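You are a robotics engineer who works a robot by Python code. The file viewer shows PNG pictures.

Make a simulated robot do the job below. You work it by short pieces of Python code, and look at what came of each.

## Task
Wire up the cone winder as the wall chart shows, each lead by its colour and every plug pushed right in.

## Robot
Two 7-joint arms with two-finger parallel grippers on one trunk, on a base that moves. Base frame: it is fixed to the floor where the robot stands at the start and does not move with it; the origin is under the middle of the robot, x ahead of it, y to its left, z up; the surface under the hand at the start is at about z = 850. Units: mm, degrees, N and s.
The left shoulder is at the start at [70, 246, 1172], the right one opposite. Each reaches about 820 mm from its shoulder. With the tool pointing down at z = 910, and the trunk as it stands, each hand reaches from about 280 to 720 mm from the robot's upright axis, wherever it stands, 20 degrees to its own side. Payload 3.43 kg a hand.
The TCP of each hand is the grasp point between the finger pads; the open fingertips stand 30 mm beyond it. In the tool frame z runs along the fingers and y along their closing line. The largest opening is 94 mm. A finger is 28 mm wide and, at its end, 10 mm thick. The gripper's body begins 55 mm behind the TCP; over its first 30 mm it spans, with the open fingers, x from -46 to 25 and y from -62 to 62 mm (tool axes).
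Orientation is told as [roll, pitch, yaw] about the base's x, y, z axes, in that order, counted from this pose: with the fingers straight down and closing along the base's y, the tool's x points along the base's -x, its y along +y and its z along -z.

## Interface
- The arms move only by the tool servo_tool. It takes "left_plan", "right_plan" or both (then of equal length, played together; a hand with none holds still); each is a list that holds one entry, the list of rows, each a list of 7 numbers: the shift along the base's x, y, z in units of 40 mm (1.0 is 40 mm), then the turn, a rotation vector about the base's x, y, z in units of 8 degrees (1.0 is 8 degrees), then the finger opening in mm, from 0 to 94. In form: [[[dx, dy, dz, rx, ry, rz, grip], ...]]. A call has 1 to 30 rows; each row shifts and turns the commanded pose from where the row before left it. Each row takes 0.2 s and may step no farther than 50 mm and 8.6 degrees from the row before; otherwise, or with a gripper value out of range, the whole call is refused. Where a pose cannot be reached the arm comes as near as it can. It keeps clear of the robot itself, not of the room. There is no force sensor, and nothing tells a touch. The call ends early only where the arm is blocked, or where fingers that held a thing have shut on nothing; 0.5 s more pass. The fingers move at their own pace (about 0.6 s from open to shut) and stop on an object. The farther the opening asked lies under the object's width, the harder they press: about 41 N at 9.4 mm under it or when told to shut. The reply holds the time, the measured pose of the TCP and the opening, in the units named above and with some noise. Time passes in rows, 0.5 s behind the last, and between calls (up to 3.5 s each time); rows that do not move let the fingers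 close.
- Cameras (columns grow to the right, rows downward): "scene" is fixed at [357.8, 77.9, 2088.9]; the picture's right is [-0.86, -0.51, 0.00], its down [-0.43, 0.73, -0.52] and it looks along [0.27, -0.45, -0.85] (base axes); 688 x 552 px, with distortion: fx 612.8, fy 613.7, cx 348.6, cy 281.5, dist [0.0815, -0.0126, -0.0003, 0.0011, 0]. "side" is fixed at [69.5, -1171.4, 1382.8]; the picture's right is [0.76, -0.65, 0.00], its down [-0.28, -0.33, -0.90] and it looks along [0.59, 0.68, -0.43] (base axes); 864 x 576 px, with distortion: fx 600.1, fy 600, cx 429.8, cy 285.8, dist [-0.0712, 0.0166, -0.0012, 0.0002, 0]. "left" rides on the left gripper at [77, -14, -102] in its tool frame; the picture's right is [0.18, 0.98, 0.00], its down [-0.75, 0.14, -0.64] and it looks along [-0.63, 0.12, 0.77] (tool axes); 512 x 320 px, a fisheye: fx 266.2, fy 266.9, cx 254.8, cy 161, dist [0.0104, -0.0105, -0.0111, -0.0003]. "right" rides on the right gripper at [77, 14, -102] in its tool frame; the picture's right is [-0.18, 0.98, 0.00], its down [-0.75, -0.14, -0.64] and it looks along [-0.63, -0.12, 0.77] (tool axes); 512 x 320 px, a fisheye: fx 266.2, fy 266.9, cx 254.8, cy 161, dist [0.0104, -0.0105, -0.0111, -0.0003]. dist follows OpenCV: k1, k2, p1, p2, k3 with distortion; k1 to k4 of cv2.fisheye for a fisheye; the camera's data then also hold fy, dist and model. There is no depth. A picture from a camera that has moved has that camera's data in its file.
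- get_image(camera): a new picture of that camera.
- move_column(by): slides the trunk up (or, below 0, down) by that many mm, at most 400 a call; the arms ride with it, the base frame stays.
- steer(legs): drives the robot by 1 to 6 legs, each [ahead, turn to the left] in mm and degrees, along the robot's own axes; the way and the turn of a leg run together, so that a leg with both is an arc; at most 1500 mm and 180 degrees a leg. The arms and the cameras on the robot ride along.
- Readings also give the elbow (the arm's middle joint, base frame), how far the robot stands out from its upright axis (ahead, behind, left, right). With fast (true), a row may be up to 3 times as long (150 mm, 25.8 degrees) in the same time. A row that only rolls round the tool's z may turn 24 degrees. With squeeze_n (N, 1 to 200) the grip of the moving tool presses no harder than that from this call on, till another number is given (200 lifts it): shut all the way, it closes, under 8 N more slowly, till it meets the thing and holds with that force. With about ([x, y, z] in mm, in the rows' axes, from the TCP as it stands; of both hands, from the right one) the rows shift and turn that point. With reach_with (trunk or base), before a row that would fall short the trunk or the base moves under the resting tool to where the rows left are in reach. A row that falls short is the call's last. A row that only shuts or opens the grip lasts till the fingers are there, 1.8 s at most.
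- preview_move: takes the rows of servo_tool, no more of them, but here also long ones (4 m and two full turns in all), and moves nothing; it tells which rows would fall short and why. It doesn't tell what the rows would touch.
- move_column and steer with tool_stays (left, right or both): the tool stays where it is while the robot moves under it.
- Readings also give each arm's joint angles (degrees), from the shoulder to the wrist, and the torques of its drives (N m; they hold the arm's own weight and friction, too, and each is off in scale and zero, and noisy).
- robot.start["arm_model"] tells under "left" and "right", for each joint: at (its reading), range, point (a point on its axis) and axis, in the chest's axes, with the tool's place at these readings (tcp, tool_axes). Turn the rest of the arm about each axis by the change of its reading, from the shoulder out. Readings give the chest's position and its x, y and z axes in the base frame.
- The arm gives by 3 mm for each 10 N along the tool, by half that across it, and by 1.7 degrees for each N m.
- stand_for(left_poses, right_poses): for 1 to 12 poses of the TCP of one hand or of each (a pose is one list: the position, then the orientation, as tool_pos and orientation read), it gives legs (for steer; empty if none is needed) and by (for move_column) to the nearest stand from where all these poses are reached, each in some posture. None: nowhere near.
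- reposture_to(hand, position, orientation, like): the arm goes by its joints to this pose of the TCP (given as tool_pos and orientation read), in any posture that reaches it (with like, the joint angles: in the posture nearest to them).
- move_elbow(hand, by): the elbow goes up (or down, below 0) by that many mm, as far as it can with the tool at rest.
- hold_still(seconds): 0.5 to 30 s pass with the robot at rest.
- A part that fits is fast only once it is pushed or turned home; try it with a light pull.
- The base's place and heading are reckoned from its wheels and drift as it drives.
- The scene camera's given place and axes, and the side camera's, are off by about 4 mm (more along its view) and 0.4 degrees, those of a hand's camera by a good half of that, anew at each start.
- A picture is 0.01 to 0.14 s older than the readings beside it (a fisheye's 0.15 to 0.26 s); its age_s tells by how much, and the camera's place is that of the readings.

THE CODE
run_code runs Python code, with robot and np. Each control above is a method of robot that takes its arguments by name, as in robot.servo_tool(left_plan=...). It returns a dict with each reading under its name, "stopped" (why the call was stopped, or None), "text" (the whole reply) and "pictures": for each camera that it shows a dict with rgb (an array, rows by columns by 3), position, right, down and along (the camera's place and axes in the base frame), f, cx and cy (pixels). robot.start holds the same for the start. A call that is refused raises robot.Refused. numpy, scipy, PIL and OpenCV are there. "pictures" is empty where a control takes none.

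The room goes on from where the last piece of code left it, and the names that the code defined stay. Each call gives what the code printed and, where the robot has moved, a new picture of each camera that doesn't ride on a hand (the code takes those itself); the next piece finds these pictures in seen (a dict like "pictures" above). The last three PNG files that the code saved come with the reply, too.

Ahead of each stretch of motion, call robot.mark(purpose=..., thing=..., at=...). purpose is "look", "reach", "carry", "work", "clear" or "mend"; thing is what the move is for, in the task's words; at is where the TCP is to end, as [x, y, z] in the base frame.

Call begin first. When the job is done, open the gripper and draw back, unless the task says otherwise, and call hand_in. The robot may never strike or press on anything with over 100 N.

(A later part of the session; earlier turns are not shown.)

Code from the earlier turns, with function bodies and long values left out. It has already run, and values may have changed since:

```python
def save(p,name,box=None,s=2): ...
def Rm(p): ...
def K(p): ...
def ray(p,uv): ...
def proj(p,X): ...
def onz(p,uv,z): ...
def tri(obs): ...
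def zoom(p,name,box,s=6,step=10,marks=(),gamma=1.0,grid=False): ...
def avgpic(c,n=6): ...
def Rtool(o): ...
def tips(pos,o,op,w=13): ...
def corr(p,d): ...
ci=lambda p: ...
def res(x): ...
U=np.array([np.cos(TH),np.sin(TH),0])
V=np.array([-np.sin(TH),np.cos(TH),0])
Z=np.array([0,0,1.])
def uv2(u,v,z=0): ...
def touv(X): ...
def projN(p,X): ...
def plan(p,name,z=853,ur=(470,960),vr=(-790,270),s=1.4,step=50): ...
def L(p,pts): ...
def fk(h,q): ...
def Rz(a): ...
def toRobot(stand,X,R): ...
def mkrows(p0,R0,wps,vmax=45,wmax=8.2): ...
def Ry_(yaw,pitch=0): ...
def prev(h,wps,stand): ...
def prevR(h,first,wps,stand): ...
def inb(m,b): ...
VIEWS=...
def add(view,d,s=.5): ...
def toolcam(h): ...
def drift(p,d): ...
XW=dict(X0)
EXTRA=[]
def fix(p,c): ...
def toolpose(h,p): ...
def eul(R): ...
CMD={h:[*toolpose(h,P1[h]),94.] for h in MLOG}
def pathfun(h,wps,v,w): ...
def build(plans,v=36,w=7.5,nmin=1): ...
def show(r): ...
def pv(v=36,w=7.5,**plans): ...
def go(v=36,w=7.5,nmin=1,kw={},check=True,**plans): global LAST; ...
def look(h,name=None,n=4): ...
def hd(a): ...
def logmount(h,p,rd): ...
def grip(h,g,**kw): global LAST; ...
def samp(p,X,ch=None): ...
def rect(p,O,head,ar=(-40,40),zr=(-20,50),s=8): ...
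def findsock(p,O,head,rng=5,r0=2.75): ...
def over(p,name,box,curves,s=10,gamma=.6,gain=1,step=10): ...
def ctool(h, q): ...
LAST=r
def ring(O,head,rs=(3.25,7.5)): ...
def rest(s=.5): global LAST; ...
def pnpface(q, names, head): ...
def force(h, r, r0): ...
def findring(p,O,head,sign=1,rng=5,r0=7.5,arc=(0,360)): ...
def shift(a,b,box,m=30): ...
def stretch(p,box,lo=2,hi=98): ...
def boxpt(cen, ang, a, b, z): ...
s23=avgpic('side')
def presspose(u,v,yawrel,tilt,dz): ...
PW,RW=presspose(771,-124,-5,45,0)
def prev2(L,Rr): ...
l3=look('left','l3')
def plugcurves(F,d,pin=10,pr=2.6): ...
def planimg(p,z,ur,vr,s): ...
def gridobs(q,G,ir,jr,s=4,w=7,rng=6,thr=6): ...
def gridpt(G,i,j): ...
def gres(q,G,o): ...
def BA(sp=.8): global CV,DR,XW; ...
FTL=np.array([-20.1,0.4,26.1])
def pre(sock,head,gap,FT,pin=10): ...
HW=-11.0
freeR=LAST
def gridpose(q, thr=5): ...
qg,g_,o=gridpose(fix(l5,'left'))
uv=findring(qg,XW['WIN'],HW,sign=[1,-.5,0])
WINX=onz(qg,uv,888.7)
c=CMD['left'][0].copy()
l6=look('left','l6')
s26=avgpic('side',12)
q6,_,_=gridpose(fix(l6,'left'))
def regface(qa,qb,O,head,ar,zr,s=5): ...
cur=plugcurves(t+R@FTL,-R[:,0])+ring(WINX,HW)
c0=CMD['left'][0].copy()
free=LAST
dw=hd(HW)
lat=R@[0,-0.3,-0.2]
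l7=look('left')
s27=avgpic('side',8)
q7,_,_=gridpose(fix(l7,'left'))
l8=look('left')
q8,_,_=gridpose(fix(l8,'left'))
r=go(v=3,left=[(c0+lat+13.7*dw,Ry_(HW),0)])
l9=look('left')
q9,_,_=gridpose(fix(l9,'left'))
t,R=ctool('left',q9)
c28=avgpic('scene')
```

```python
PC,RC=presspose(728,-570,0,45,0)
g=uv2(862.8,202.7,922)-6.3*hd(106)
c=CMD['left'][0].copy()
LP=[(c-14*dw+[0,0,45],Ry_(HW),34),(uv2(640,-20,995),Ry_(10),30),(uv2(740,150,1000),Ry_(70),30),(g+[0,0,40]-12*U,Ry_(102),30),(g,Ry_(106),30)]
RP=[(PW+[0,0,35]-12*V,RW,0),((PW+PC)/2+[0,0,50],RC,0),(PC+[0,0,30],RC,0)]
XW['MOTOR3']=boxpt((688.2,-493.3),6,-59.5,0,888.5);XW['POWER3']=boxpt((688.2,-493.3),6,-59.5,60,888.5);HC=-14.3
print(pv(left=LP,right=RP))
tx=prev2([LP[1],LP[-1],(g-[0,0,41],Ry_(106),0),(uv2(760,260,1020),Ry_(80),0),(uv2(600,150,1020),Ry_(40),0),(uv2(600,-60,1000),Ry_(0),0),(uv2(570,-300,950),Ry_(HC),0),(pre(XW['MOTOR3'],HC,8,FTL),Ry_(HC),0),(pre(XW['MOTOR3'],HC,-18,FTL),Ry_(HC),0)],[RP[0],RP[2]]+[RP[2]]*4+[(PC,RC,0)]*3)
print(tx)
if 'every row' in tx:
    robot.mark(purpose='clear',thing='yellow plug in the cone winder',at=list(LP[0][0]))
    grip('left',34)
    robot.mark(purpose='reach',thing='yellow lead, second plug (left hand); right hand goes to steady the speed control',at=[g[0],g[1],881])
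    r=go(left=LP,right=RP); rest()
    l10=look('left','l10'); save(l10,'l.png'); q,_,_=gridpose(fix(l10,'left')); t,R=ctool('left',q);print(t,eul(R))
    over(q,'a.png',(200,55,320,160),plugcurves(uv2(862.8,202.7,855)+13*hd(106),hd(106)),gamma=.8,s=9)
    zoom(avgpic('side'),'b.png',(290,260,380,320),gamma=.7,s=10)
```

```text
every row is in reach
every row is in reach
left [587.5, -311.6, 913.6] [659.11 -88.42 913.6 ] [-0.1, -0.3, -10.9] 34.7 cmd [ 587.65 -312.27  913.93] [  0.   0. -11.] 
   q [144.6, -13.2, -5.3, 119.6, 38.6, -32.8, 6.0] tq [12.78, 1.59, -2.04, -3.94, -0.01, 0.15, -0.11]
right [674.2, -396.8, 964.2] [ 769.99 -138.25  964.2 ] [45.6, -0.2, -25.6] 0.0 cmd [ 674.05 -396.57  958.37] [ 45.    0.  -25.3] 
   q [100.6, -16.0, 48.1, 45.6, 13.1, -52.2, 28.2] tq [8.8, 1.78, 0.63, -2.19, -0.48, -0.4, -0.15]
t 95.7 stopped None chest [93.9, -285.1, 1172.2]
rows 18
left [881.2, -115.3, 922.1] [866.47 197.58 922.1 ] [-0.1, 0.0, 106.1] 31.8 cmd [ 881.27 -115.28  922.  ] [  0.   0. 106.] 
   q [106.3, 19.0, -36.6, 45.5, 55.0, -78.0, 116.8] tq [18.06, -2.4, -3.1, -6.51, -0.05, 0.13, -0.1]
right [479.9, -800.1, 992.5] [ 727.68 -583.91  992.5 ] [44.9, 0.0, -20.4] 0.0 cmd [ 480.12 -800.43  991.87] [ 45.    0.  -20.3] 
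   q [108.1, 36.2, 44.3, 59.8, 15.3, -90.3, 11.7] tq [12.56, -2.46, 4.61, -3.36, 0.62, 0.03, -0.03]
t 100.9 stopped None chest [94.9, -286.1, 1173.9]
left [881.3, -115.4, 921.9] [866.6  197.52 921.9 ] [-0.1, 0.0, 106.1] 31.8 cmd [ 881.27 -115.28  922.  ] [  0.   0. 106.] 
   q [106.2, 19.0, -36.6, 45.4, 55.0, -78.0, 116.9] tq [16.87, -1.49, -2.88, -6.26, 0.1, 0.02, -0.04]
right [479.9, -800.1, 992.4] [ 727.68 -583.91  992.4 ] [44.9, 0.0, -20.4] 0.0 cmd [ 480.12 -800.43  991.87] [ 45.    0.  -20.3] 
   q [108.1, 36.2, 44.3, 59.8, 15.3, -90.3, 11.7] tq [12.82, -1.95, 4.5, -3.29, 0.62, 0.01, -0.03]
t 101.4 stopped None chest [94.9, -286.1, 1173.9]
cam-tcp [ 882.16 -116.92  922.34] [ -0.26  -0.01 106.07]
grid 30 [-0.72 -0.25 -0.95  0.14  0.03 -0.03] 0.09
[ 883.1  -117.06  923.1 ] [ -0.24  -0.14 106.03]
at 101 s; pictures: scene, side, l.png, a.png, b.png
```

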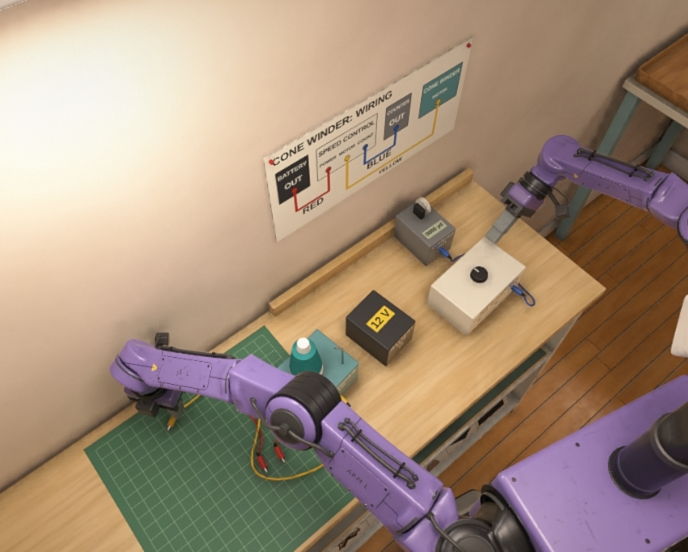

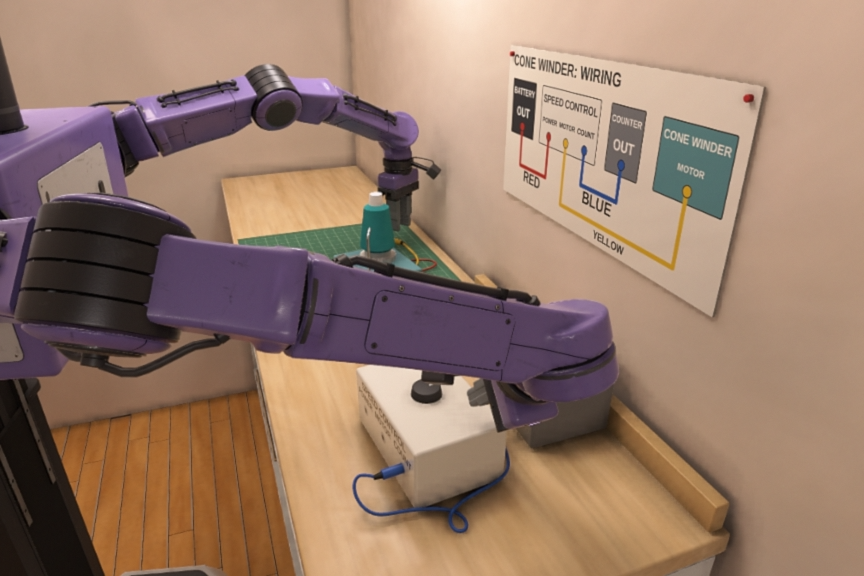

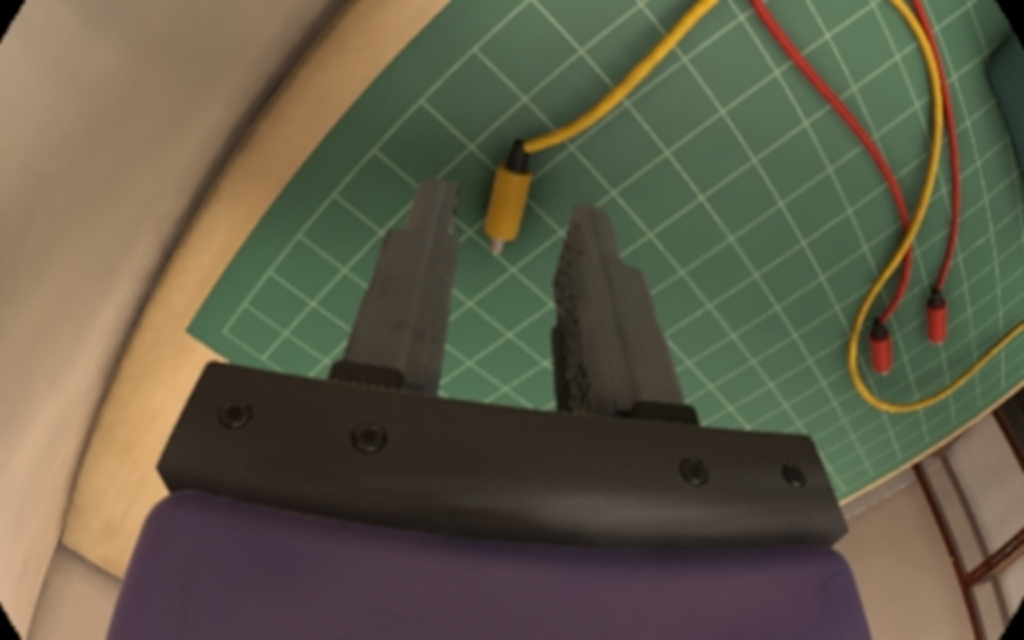

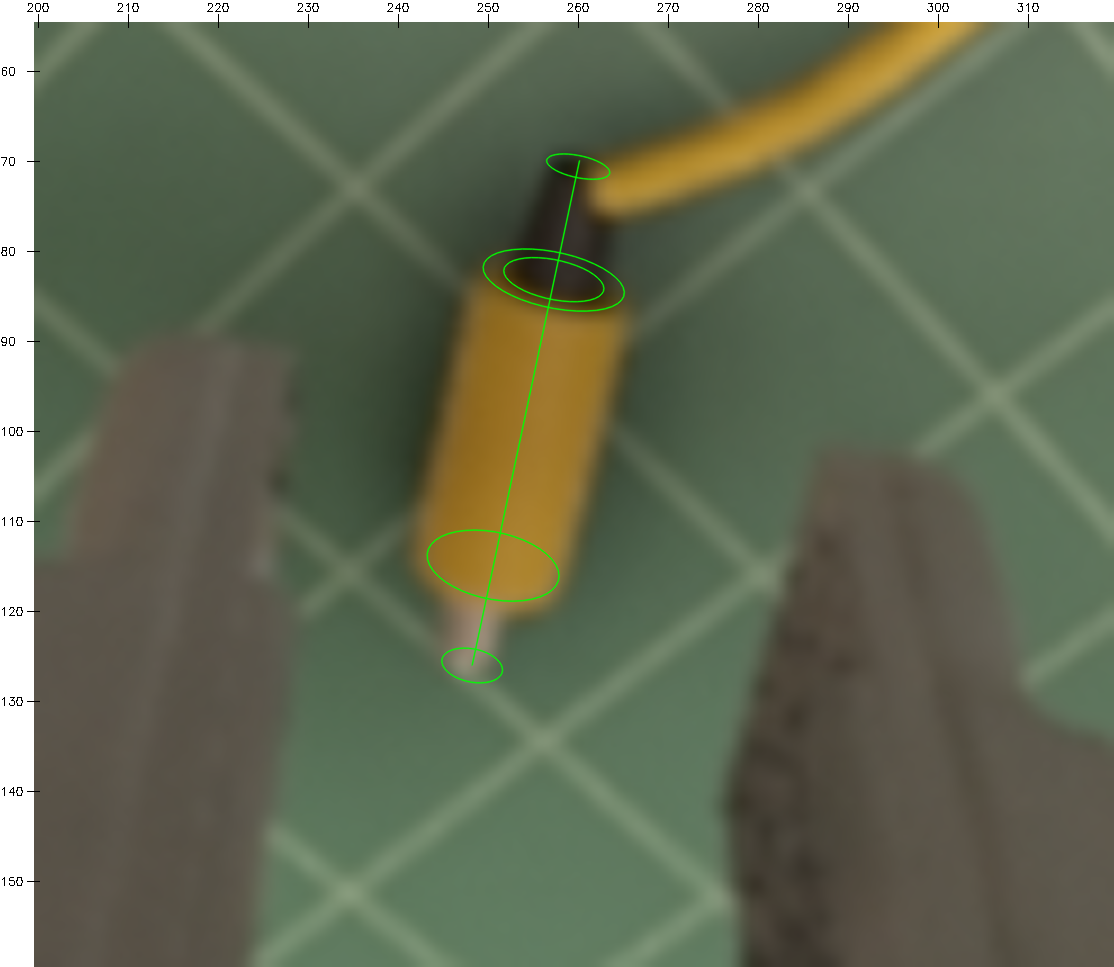

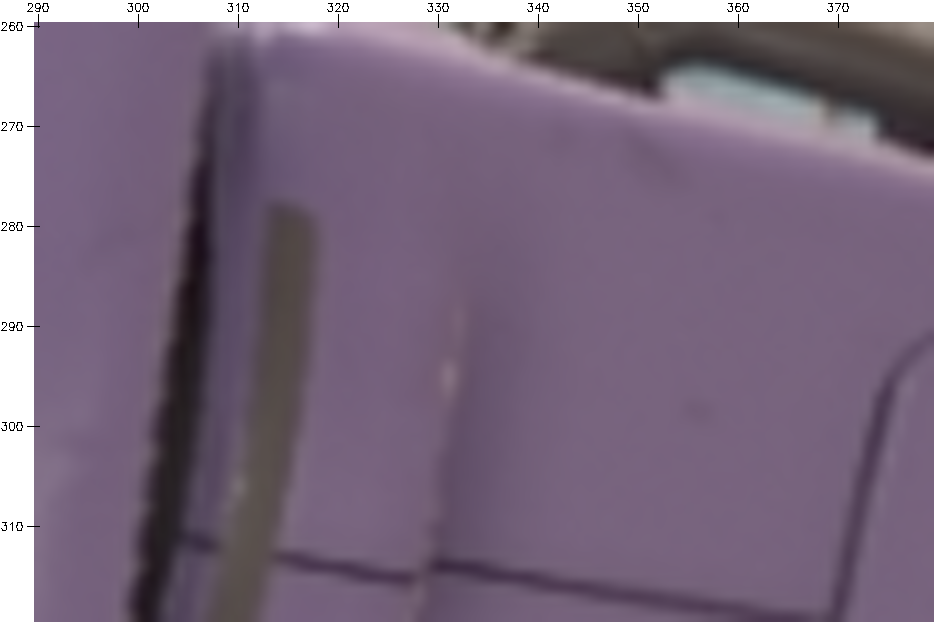

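```python
YF=onz(q,(250.2,115.8),855);e=R.T@(YF-t);print(e)
gp=CMD['left'][0]+R@[e[0]+19.6,e[1]-0.3,0]-Z*(t[2]-880.5)
r=go(v=14,left=[(gp,Ry_(106),28)])
r=grip('left',0); rest()
l11=look('left','l11'); q,g_,_=gridpose(fix(l11,'left')); t,R=ctool('left',q); print(t,eul(R),R.T@(YF-t),t[2]-g_[2]-5.5)
print('vs first',shift(l3,l11,(249,103,264,120),5),shift(l3,l11,(251,144,260,160),4))
over(q,'a.png',(205,75,305,180),plugcurves(t+R@FTL,-R[:,0]),gamma=.7,s=9)
```

```text
[-22.23   1.45  68.15]
rows 4
left [879.5, -112.3, 879.9] [863.83 199.8  879.9 ] [-0.1, 0.0, 106.1] 28.3 cmd [ 879.44 -113.08  879.4 ] [  0.   0. 106.] 
   q [101.0, 20.3, -34.6, 43.4, 55.0, -74.2, 115.3] tq [17.21, -1.12, -2.85, -5.41, 0.02, 0.13, -0.08]
right [479.8, -800.1, 992.5] [ 727.58 -583.95  992.5 ] [44.9, 0.0, -20.4] 0.0 cmd [ 480.12 -800.43  991.87] [ 45.    0.  -20.3] 
   q [108.1, 36.2, 44.3, 59.8, 15.3, -90.3, 11.7] tq [12.63, -2.12, 4.55, -3.32, 0.62, 0.0, -0.03]
t 102.8 stopped None chest [94.8, -286.0, 1173.9]
left [879.6, -112.5, 879.9] [864.   199.65 879.9 ] [-0.1, 0.0, 106.1] 10.4 cmd [ 879.44 -113.08  879.4 ] [  0.   0. 106.] 
   q [100.9, 20.3, -34.6, 43.3, 55.0, -74.3, 115.3] tq [17.55, -0.6, -2.95, -5.25, 0.06, 0.09, -0.12]
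right [479.7, -800.1, 992.4] [ 727.49 -583.98  992.4 ] [44.9, 0.0, -20.4] 0.0 cmd [ 480.12 -800.43  991.87] [ 45.    0.  -20.3] 
   q [108.1, 36.2, 44.3, 59.8, 15.3, -90.3, 11.7] tq [12.81, -2.04, 4.56, -3.37, 0.63, 0.01, -0.03]
t 103.3 stopped None chest [94.7, -286.1, 1173.9]
left [879.6, -112.5, 879.9] [864.   199.65 879.9 ] [-0.1, 0.0, 106.1] 10.4 cmd [ 879.44 -113.08  879.4 ] [  0.   0. 106.] 
   q [100.9, 20.3, -34.6, 43.3, 55.0, -74.3, 115.3] tq [17.21, -1.04, -2.78, -5.72, 0.03, 0.1, -0.11]
right [479.8, -800.1, 992.4] [ 727.58 -583.95  992.4 ] [44.9, 0.0, -20.4] 0.0 cmd [ 480.12 -800.43  991.87] [ 45.    0.  -20.3] 
   q [108.1, 36.2, 44.3, 59.8, 15.3, -90.3, 11.7] tq [12.82, -1.98, 4.49, -3.34, 0.63, 0.01, -0.02]
t 103.8 stopped None chest [94.8, -286.1, 1173.9]
cam-tcp [ 879.91 -114.25  880.31] [ -0.15  -0.03 106.1 ]
grid 24 [-0.33 -0.03 -0.15 -0.02  0.13  0.03] 0.09
[ 880.54 -114.1   880.38] [ -0.27  -0.04 106.04] [-18.82  -0.36  25.4 ] 25.42491709829926
vs first (array([ 0.3, -2.1]), 0.944) (array([ 1.06, -6.46]), 0.798)
at 104 s; pictures: scene, side, a.png
```

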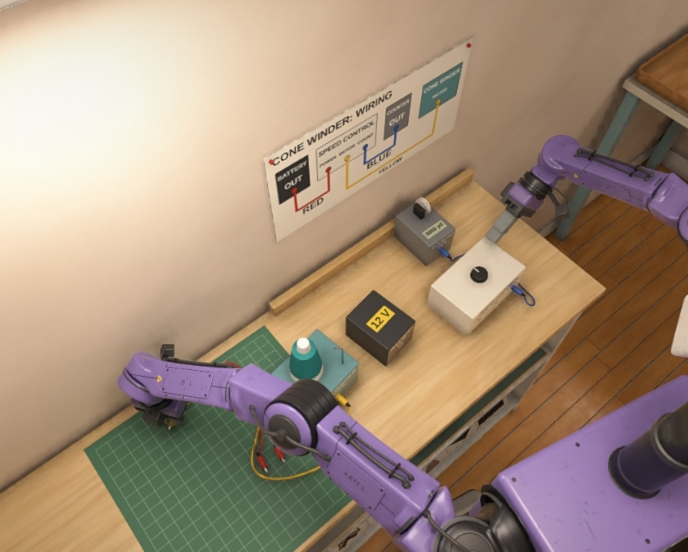

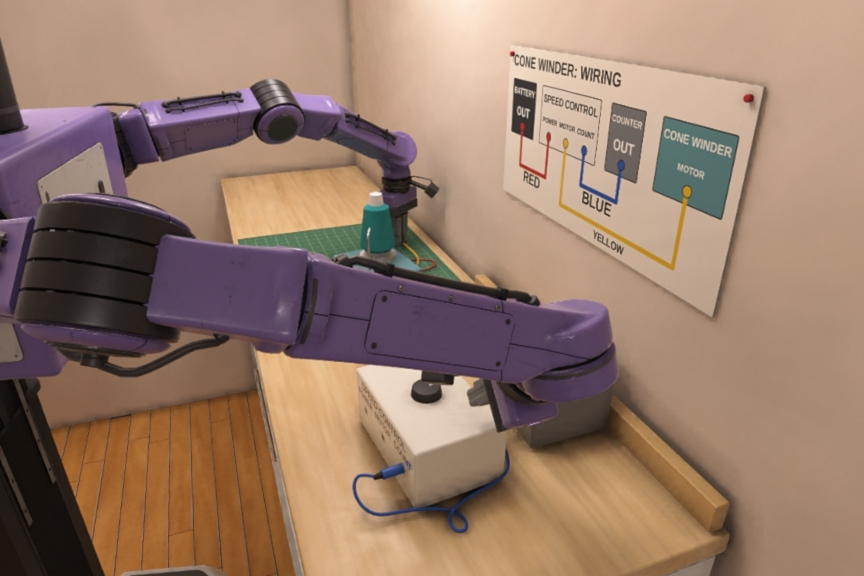

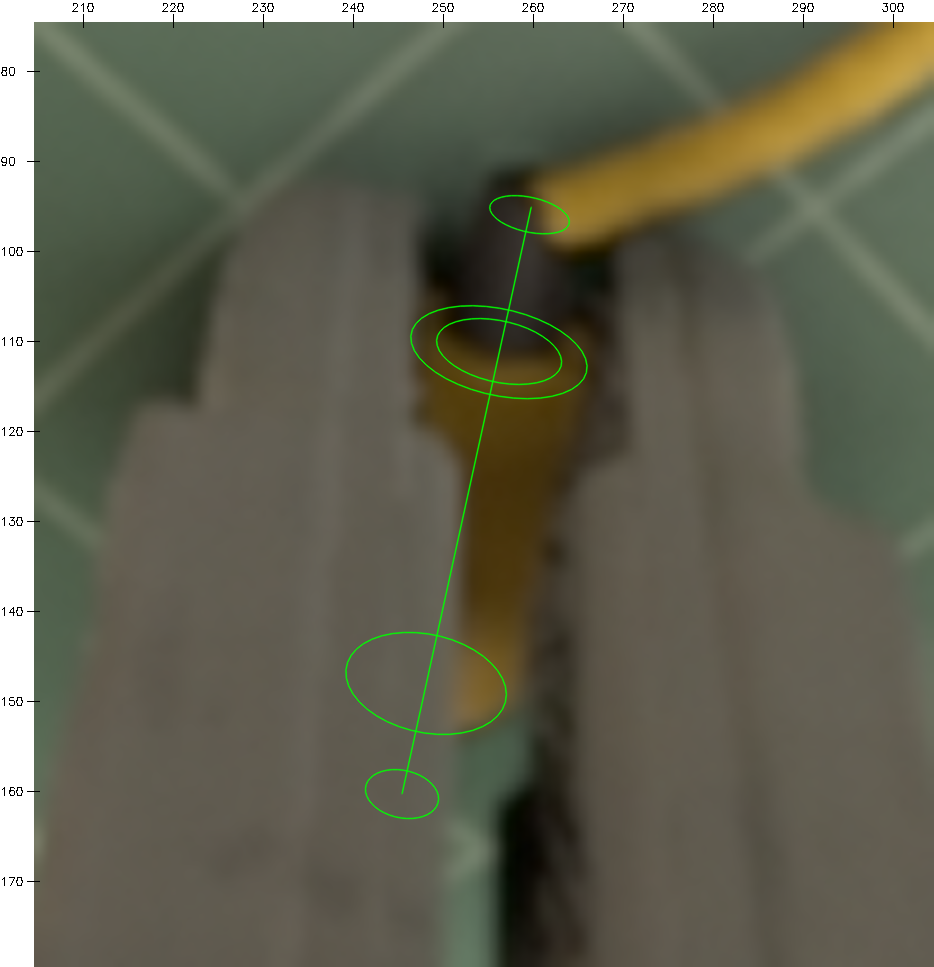

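```python
FTL=np.array([-18.5,0.1,25.4])
tg=pre(XW['MOTOR3'],HC,8,FTL); freeR=LAST
robot.mark(purpose='carry',thing='yellow plug to the MOTOR socket of the speed control; right hand steadies the speed control',at=list(tg))
c=CMD['left'][0].copy()
r=go(v=34,left=[(c+[0,0,30]-4*U,Ry_(104),0),(uv2(775,250,1020),Ry_(78),0),(uv2(620,180,1035),Ry_(45),0),(uv2(595,-60,1005),Ry_(5),0),(uv2(565,-230,960),Ry_(-10),0),(uv2(575,-340,925),Ry_(HC),0)],right=[(PC+[0,0,12],RC,0),(PC-[0,0,3.5],RC,0)]); rest()
print('right F',force('right',LAST,freeR))
l12=look('left','l12'); save(l12,'l.png'); q=fix(l12,'left')
print('plug in grip',shift(l11,l12,(249,100,264,120),4))
add('l12',{k:findsock(q,XW[k],HC,r0=3.25) for k in('POWER3','MOTOR3')},.3)
```

```text
rows 27
left [419.3, -516.0, 927.9] [ 572.28 -338.48  927.9 ] [-0.1, 0.0, -14.1] 10.4 cmd [ 421.33 -518.37  925.  ] [  0.    0.  -14.3] 
   q [107.4, 12.6, 65.1, 105.0, -55.8, -77.9, 126.1] tq [14.25, 1.82, 6.69, -2.33, 0.09, -0.03, -0.08]
right [480.6, -799.9, 965.0] [ 728.26 -583.48  965.  ] [45.3, -0.2, -20.4] 0.0 cmd [ 480.12 -800.43  958.37] [ 45.    0.  -20.3] 
   q [104.3, 35.3, 44.6, 57.5, 15.6, -88.9, 8.6] tq [7.56, -2.57, 1.46, -2.13, -0.63, -0.08, -0.13]
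t 111.7 stopped None chest [93.9, -285.3, 1172.6]
left [421.2, -516.7, 927.1] [ 574.3  -338.48  927.1 ] [-0.1, 0.0, -14.1] 10.4 cmd [ 421.33 -518.37  925.  ] [  0.    0.  -14.3] 
   q [107.3, 12.5, 65.1, 104.8, -55.7, -77.9, 126.0] tq [14.29, 2.24, 7.07, -2.06, 0.05, 0.07, -0.06]
right [480.6, -799.9, 965.0] [ 728.26 -583.48  965.  ] [45.3, -0.2, -20.4] 0.0 cmd [ 480.12 -800.43  958.37] [ 45.    0.  -20.3] 
   q [104.3, 35.3, 44.6, 57.5, 15.6, -88.9, 8.6] tq [7.89, -2.13, 1.41, -2.09, -0.62, -0.11, -0.11]
t 112.5 stopped None chest [93.9, -285.3, 1172.6]
right F [ 0.53  0.53 -9.55]
cam-tcp [ 420.76 -518.9   927.26] [ -0.01  -0.05 -14.11]
plug in grip (array([1.19, 2.42]), 0.134)
sock offset [2.66 0.84] 51.4 [ 98.7  135.72]
sock offset [2.55 0.86] 45.4 [ 39.31 127.13]
at 113 s; pictures: scene, side, l.png
```

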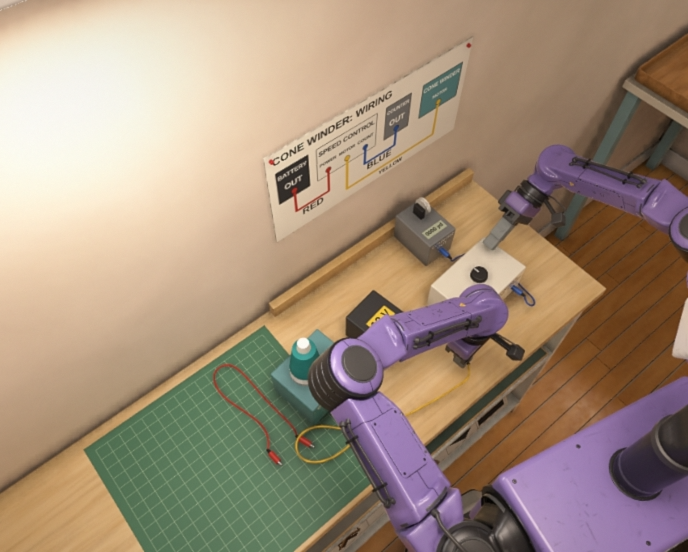

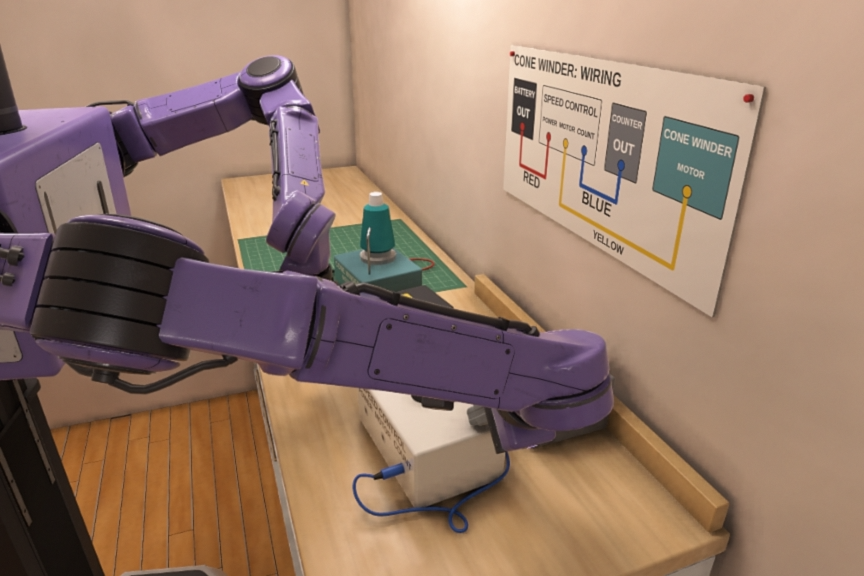

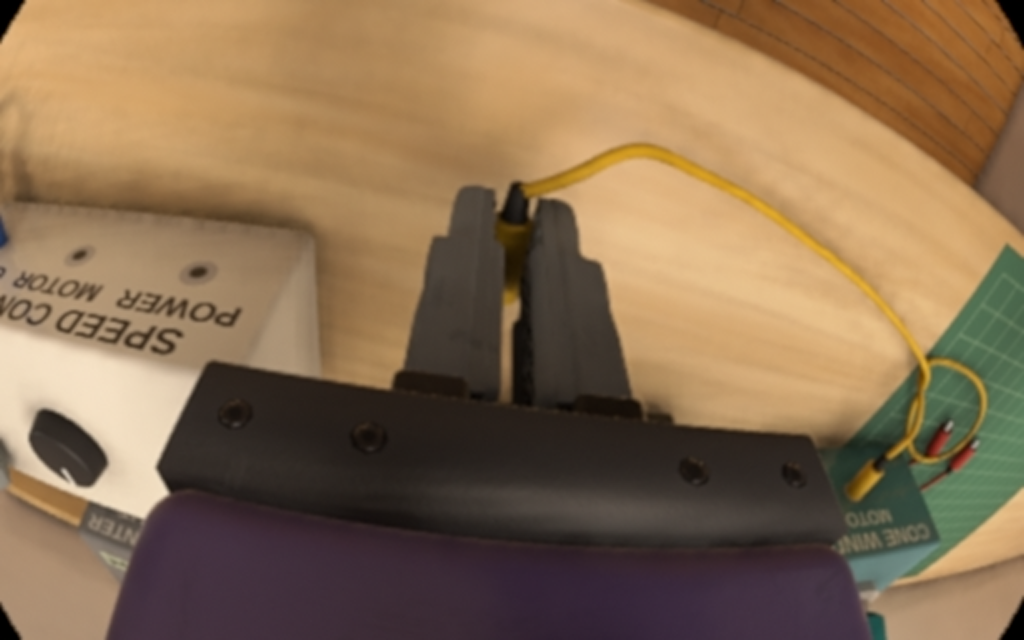

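```python
zoom(q,'a.png',(410,150,512,265),s=9,gamma=.7)
plan(fix(avgpic('scene'),'scene'),'b.png',z=853,ur=(500,930),vr=(-400,160),s=2.2,step=20)
VIEWS['sd1']=('side',s23,0)
zoom(s23,'c.png',(355,395,400,450),s=16,marks=[proj(fix(s23,'side'),XW[k]) for k in('POWER3','MOTOR3')],grid=True)
print(pv(left=[(tg+100*V-12*U,Ry_(HC),0),(tg,Ry_(HC),0),(tg+25*hd(HC),Ry_(HC),0)]))
print(LAST['text'])
```

```text
every row is in reach
clock: 112.5
left_tool_pos: [421.2, -516.7, 927.1]
left_orientation: [-0.1, 0.0, -14.1]
left_opening: 10.4
left_joint angles: [107.3, 12.5, 65.1, 104.8, -55.7, -77.9, 126.0]
left_joint torques: [14.29, 2.24, 7.07, -2.06, 0.05, 0.07, -0.06]
left_elbow: [538.1, -231.4, 1247.4]
right_tool_pos: [480.6, -799.9, 965.0]
right_orientation: [45.3, -0.2, -20.4]
right_opening: 0.0
right_joint angles: [104.3, 35.3, 44.6, 57.5, 15.6, -88.9, 8.6]
right_joint torques: [7.89, -2.13, 1.41, -2.09, -0.62, -0.11, -0.11]
right_elbow: [149.8, -788.9, 1212.3]
trunk travel left (down, up): [-752.0, 88.0]
robot x, y, heading: [95.4, -287.5, -32.2]
stands out: [681.0, 272.0, 346.0, 473.0]
chest position: [93.9, -285.3, 1172.6]
chest axes: [[0.8457, -0.5336, 0.0017], [0.5336, 0.8457, -0.0003], [-0.0013, 0.0012, 1.0]]
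at 113 s; pictures: scene, side, a.png, b.png, c.png
```

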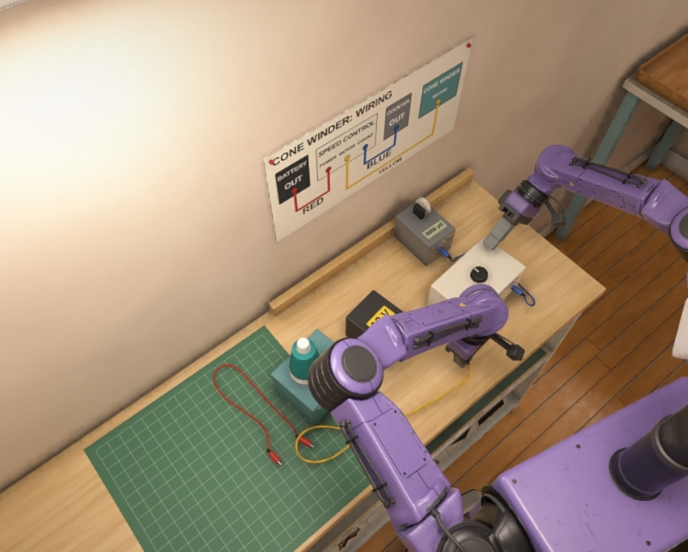

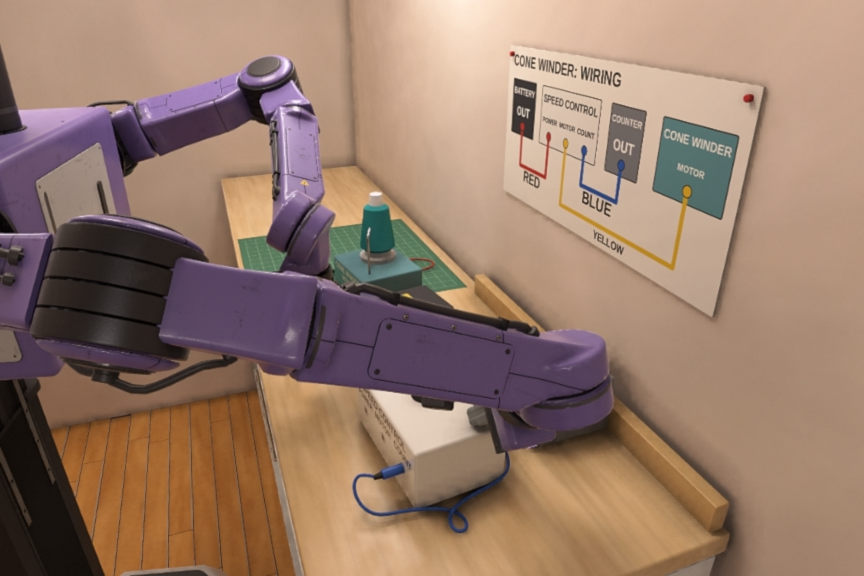

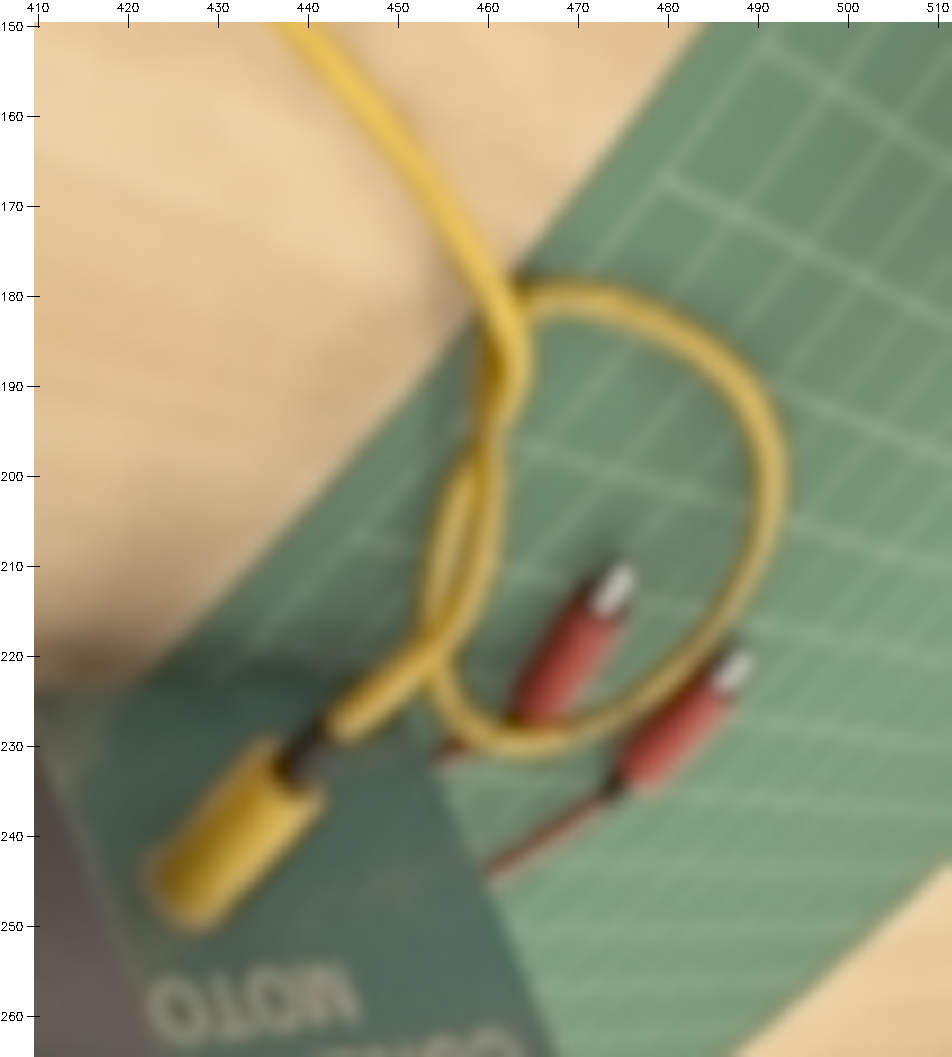

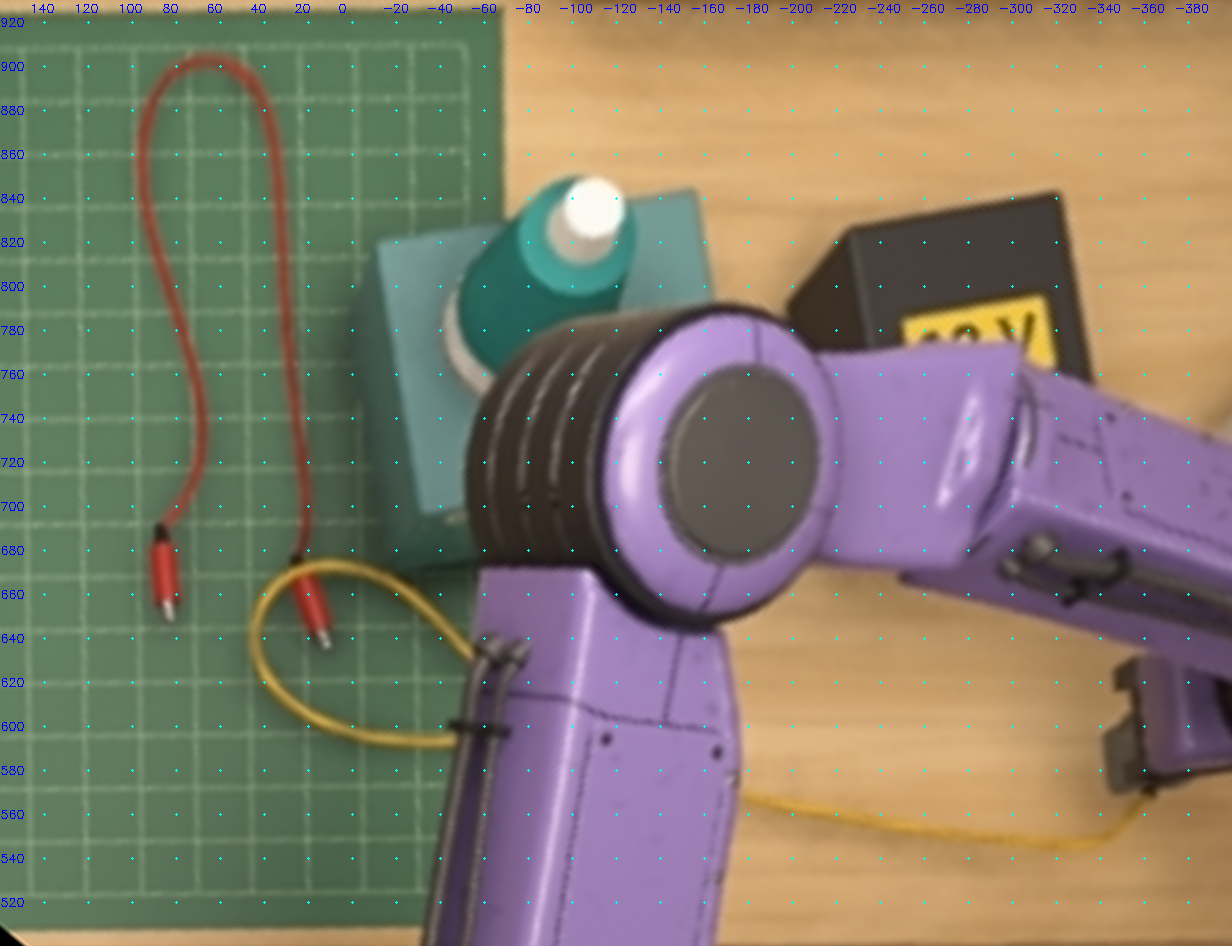

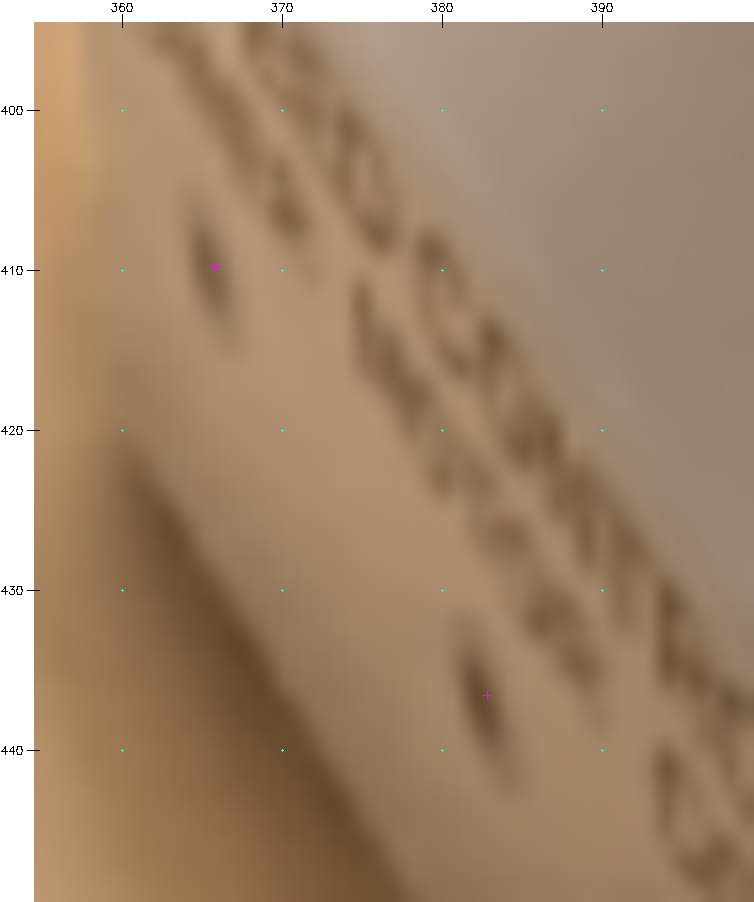

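```python
add('sd1',{'POWER3':(365.5,409.9),'MOTOR3':(382.6,436.9)},.4)
EXTRA.append(lambda d:np.array([d['POWER3'][2]-d['MOTOR'][2],d['MOTOR3'][2]-d['MOTOR'][2],np.linalg.norm(d['POWER3']-d['MOTOR3'])-60])/.1)
BA();print([touv(XW[k]) for k in('POWER3','MOTOR3')]);d=XW['POWER3']-XW['MOTOR3'];HC=np.degrees(np.arctan2(d[1],d[0]))-90;print(HC)
t,R=ctool('left',CV['l12']);print(t-CMD['left'][0],eul(R))
tg=pre(XW['MOTOR3'],HC,8,FTL)-[0,0,1.5]
r=go(v=24,left=[(tg+45*V-6*U,Ry_(HC),0),(tg,Ry_(HC),0)]); rest()
l13=look('left','l13'); save(l13,'l.png'); q=fix(l13,'left'); s29=avgpic('side',10)
add('l13',{'POWER3':findsock(q,XW['POWER3'],HC,r0=3.25)},.25)
BA();q=CV['l13'];t,R=ctool('left',q);print(t,eul(R),R.T@(XW['MOTOR3']-t)-FTL)
print('box',shift(s23,s29,(400,450,440,510),5))
cur=plugcurves(t+R@FTL,-R[:,0])+ring(XW['POWER3'],HC)+ring(XW['MOTOR3'],HC)
over(q,'a.png',(130,75,360,210),cur+plugcurves(2*XW['MOTOR3']-XW['POWER3'],hd(HC))[:4],gamma=.6,s=5)
over(fix(s29,'side'),'b.png',(335,415,400,465),cur[:1]+cur[3:5]+cur[-1:],gamma=.8,s=16)
```

```text
rms 0.43 drift [ 2.97 -1.16  0.5 ] {'scene': array([ 0.94, -1.28, -0.39, -0.19, -0.56, -0.08]), 'side': array([ 0.76, -2.12, -0.11,  0.22, -0.04,  0.01]), 'right': array([ 1.82,  0.62,  0.35, -0.05, -0.05,  0.05]), 'left': array([ 0.68, -0.33, -0.2 ,  0.27, -0.05,  0.13])}
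[array([ 622.23, -441.01,  888.86]), array([ 628.63, -500.65,  888.83])]
-14.180245276961202
[-0.64  0.5   1.67] [  0.03  -0.02 -14.1 ]
rows 7
left [380.1, -679.9, 913.0] [ 592.37 -505.8   913.  ] [-0.1, 0.0, -14.1] 10.4 cmd [ 380.48 -678.81  912.73] [  0.     0.   -14.18] 
   q [95.7, -20.1, 68.6, 56.7, -46.4, -87.8, 117.0] tq [14.72, 1.68, 5.61, -2.62, -0.04, 0.05, -0.1]
right [480.6, -799.9, 965.0] [ 728.26 -583.48  965.  ] [45.4, -0.2, -20.3] 0.0 cmd [ 480.12 -800.43  958.37] [ 45.    0.  -20.3] 
   q [104.3, 35.3, 44.6, 57.6, 15.6, -88.9, 8.6] tq [7.95, -2.05, 1.45, -2.22, -0.64, -0.1, -0.13]
t 115.3 stopped None chest [93.9, -285.4, 1172.5]
left [380.2, -679.9, 912.9] [ 592.47 -505.77  912.9 ] [-0.1, 0.0, -14.1] 10.4 cmd [ 380.48 -678.81  912.73] [  0.     0.   -14.18] 
   q [95.7, -20.1, 68.6, 56.7, -46.4, -87.7, 117.0] tq [15.3, 2.03, 5.83, -2.58, 0.03, 0.06, -0.09]
right [480.6, -799.9, 965.0] [ 728.26 -583.48  965.  ] [45.4, -0.2, -20.3] 0.0 cmd [ 480.12 -800.43  958.37] [ 45.    0.  -20.3] 
   q [104.3, 35.3, 44.6, 57.5, 15.6, -88.9, 8.6] tq [7.97, -2.21, 1.52, -2.08, -0.61, -0.09, -0.11]
t 116.0 stopped None chest [93.9, -285.4, 1172.5]
cam-tcp [ 381.14 -680.29  914.05] [ -0.05  -0.04 -14.13]
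sock offset [0.77 1.1 ] 49.4 [331.02 180.95]
rms 0.43 drift [ 2.98 -1.29  0.51] {'scene': array([ 0.92, -1.29, -0.42, -0.19, -0.56, -0.08]), 'side': array([ 0.76, -2.07,  0.02,  0.21, -0.04,  0.01]), 'right': array([ 1.81,  0.64,  0.31, -0.05, -0.05,  0.05]), 'left': array([ 0.69, -0.34, -0.21,  0.27, -0.06,  0.13])}
[ 380.77 -680.    913.78] [ -0.05  -0.02 -14.12] [-17.54   0.96  -0.5 ]
box (array([0.22, 0.16]), 0.988)
at 116 s; pictures: scene, side, l.png, a.png, b.png
```

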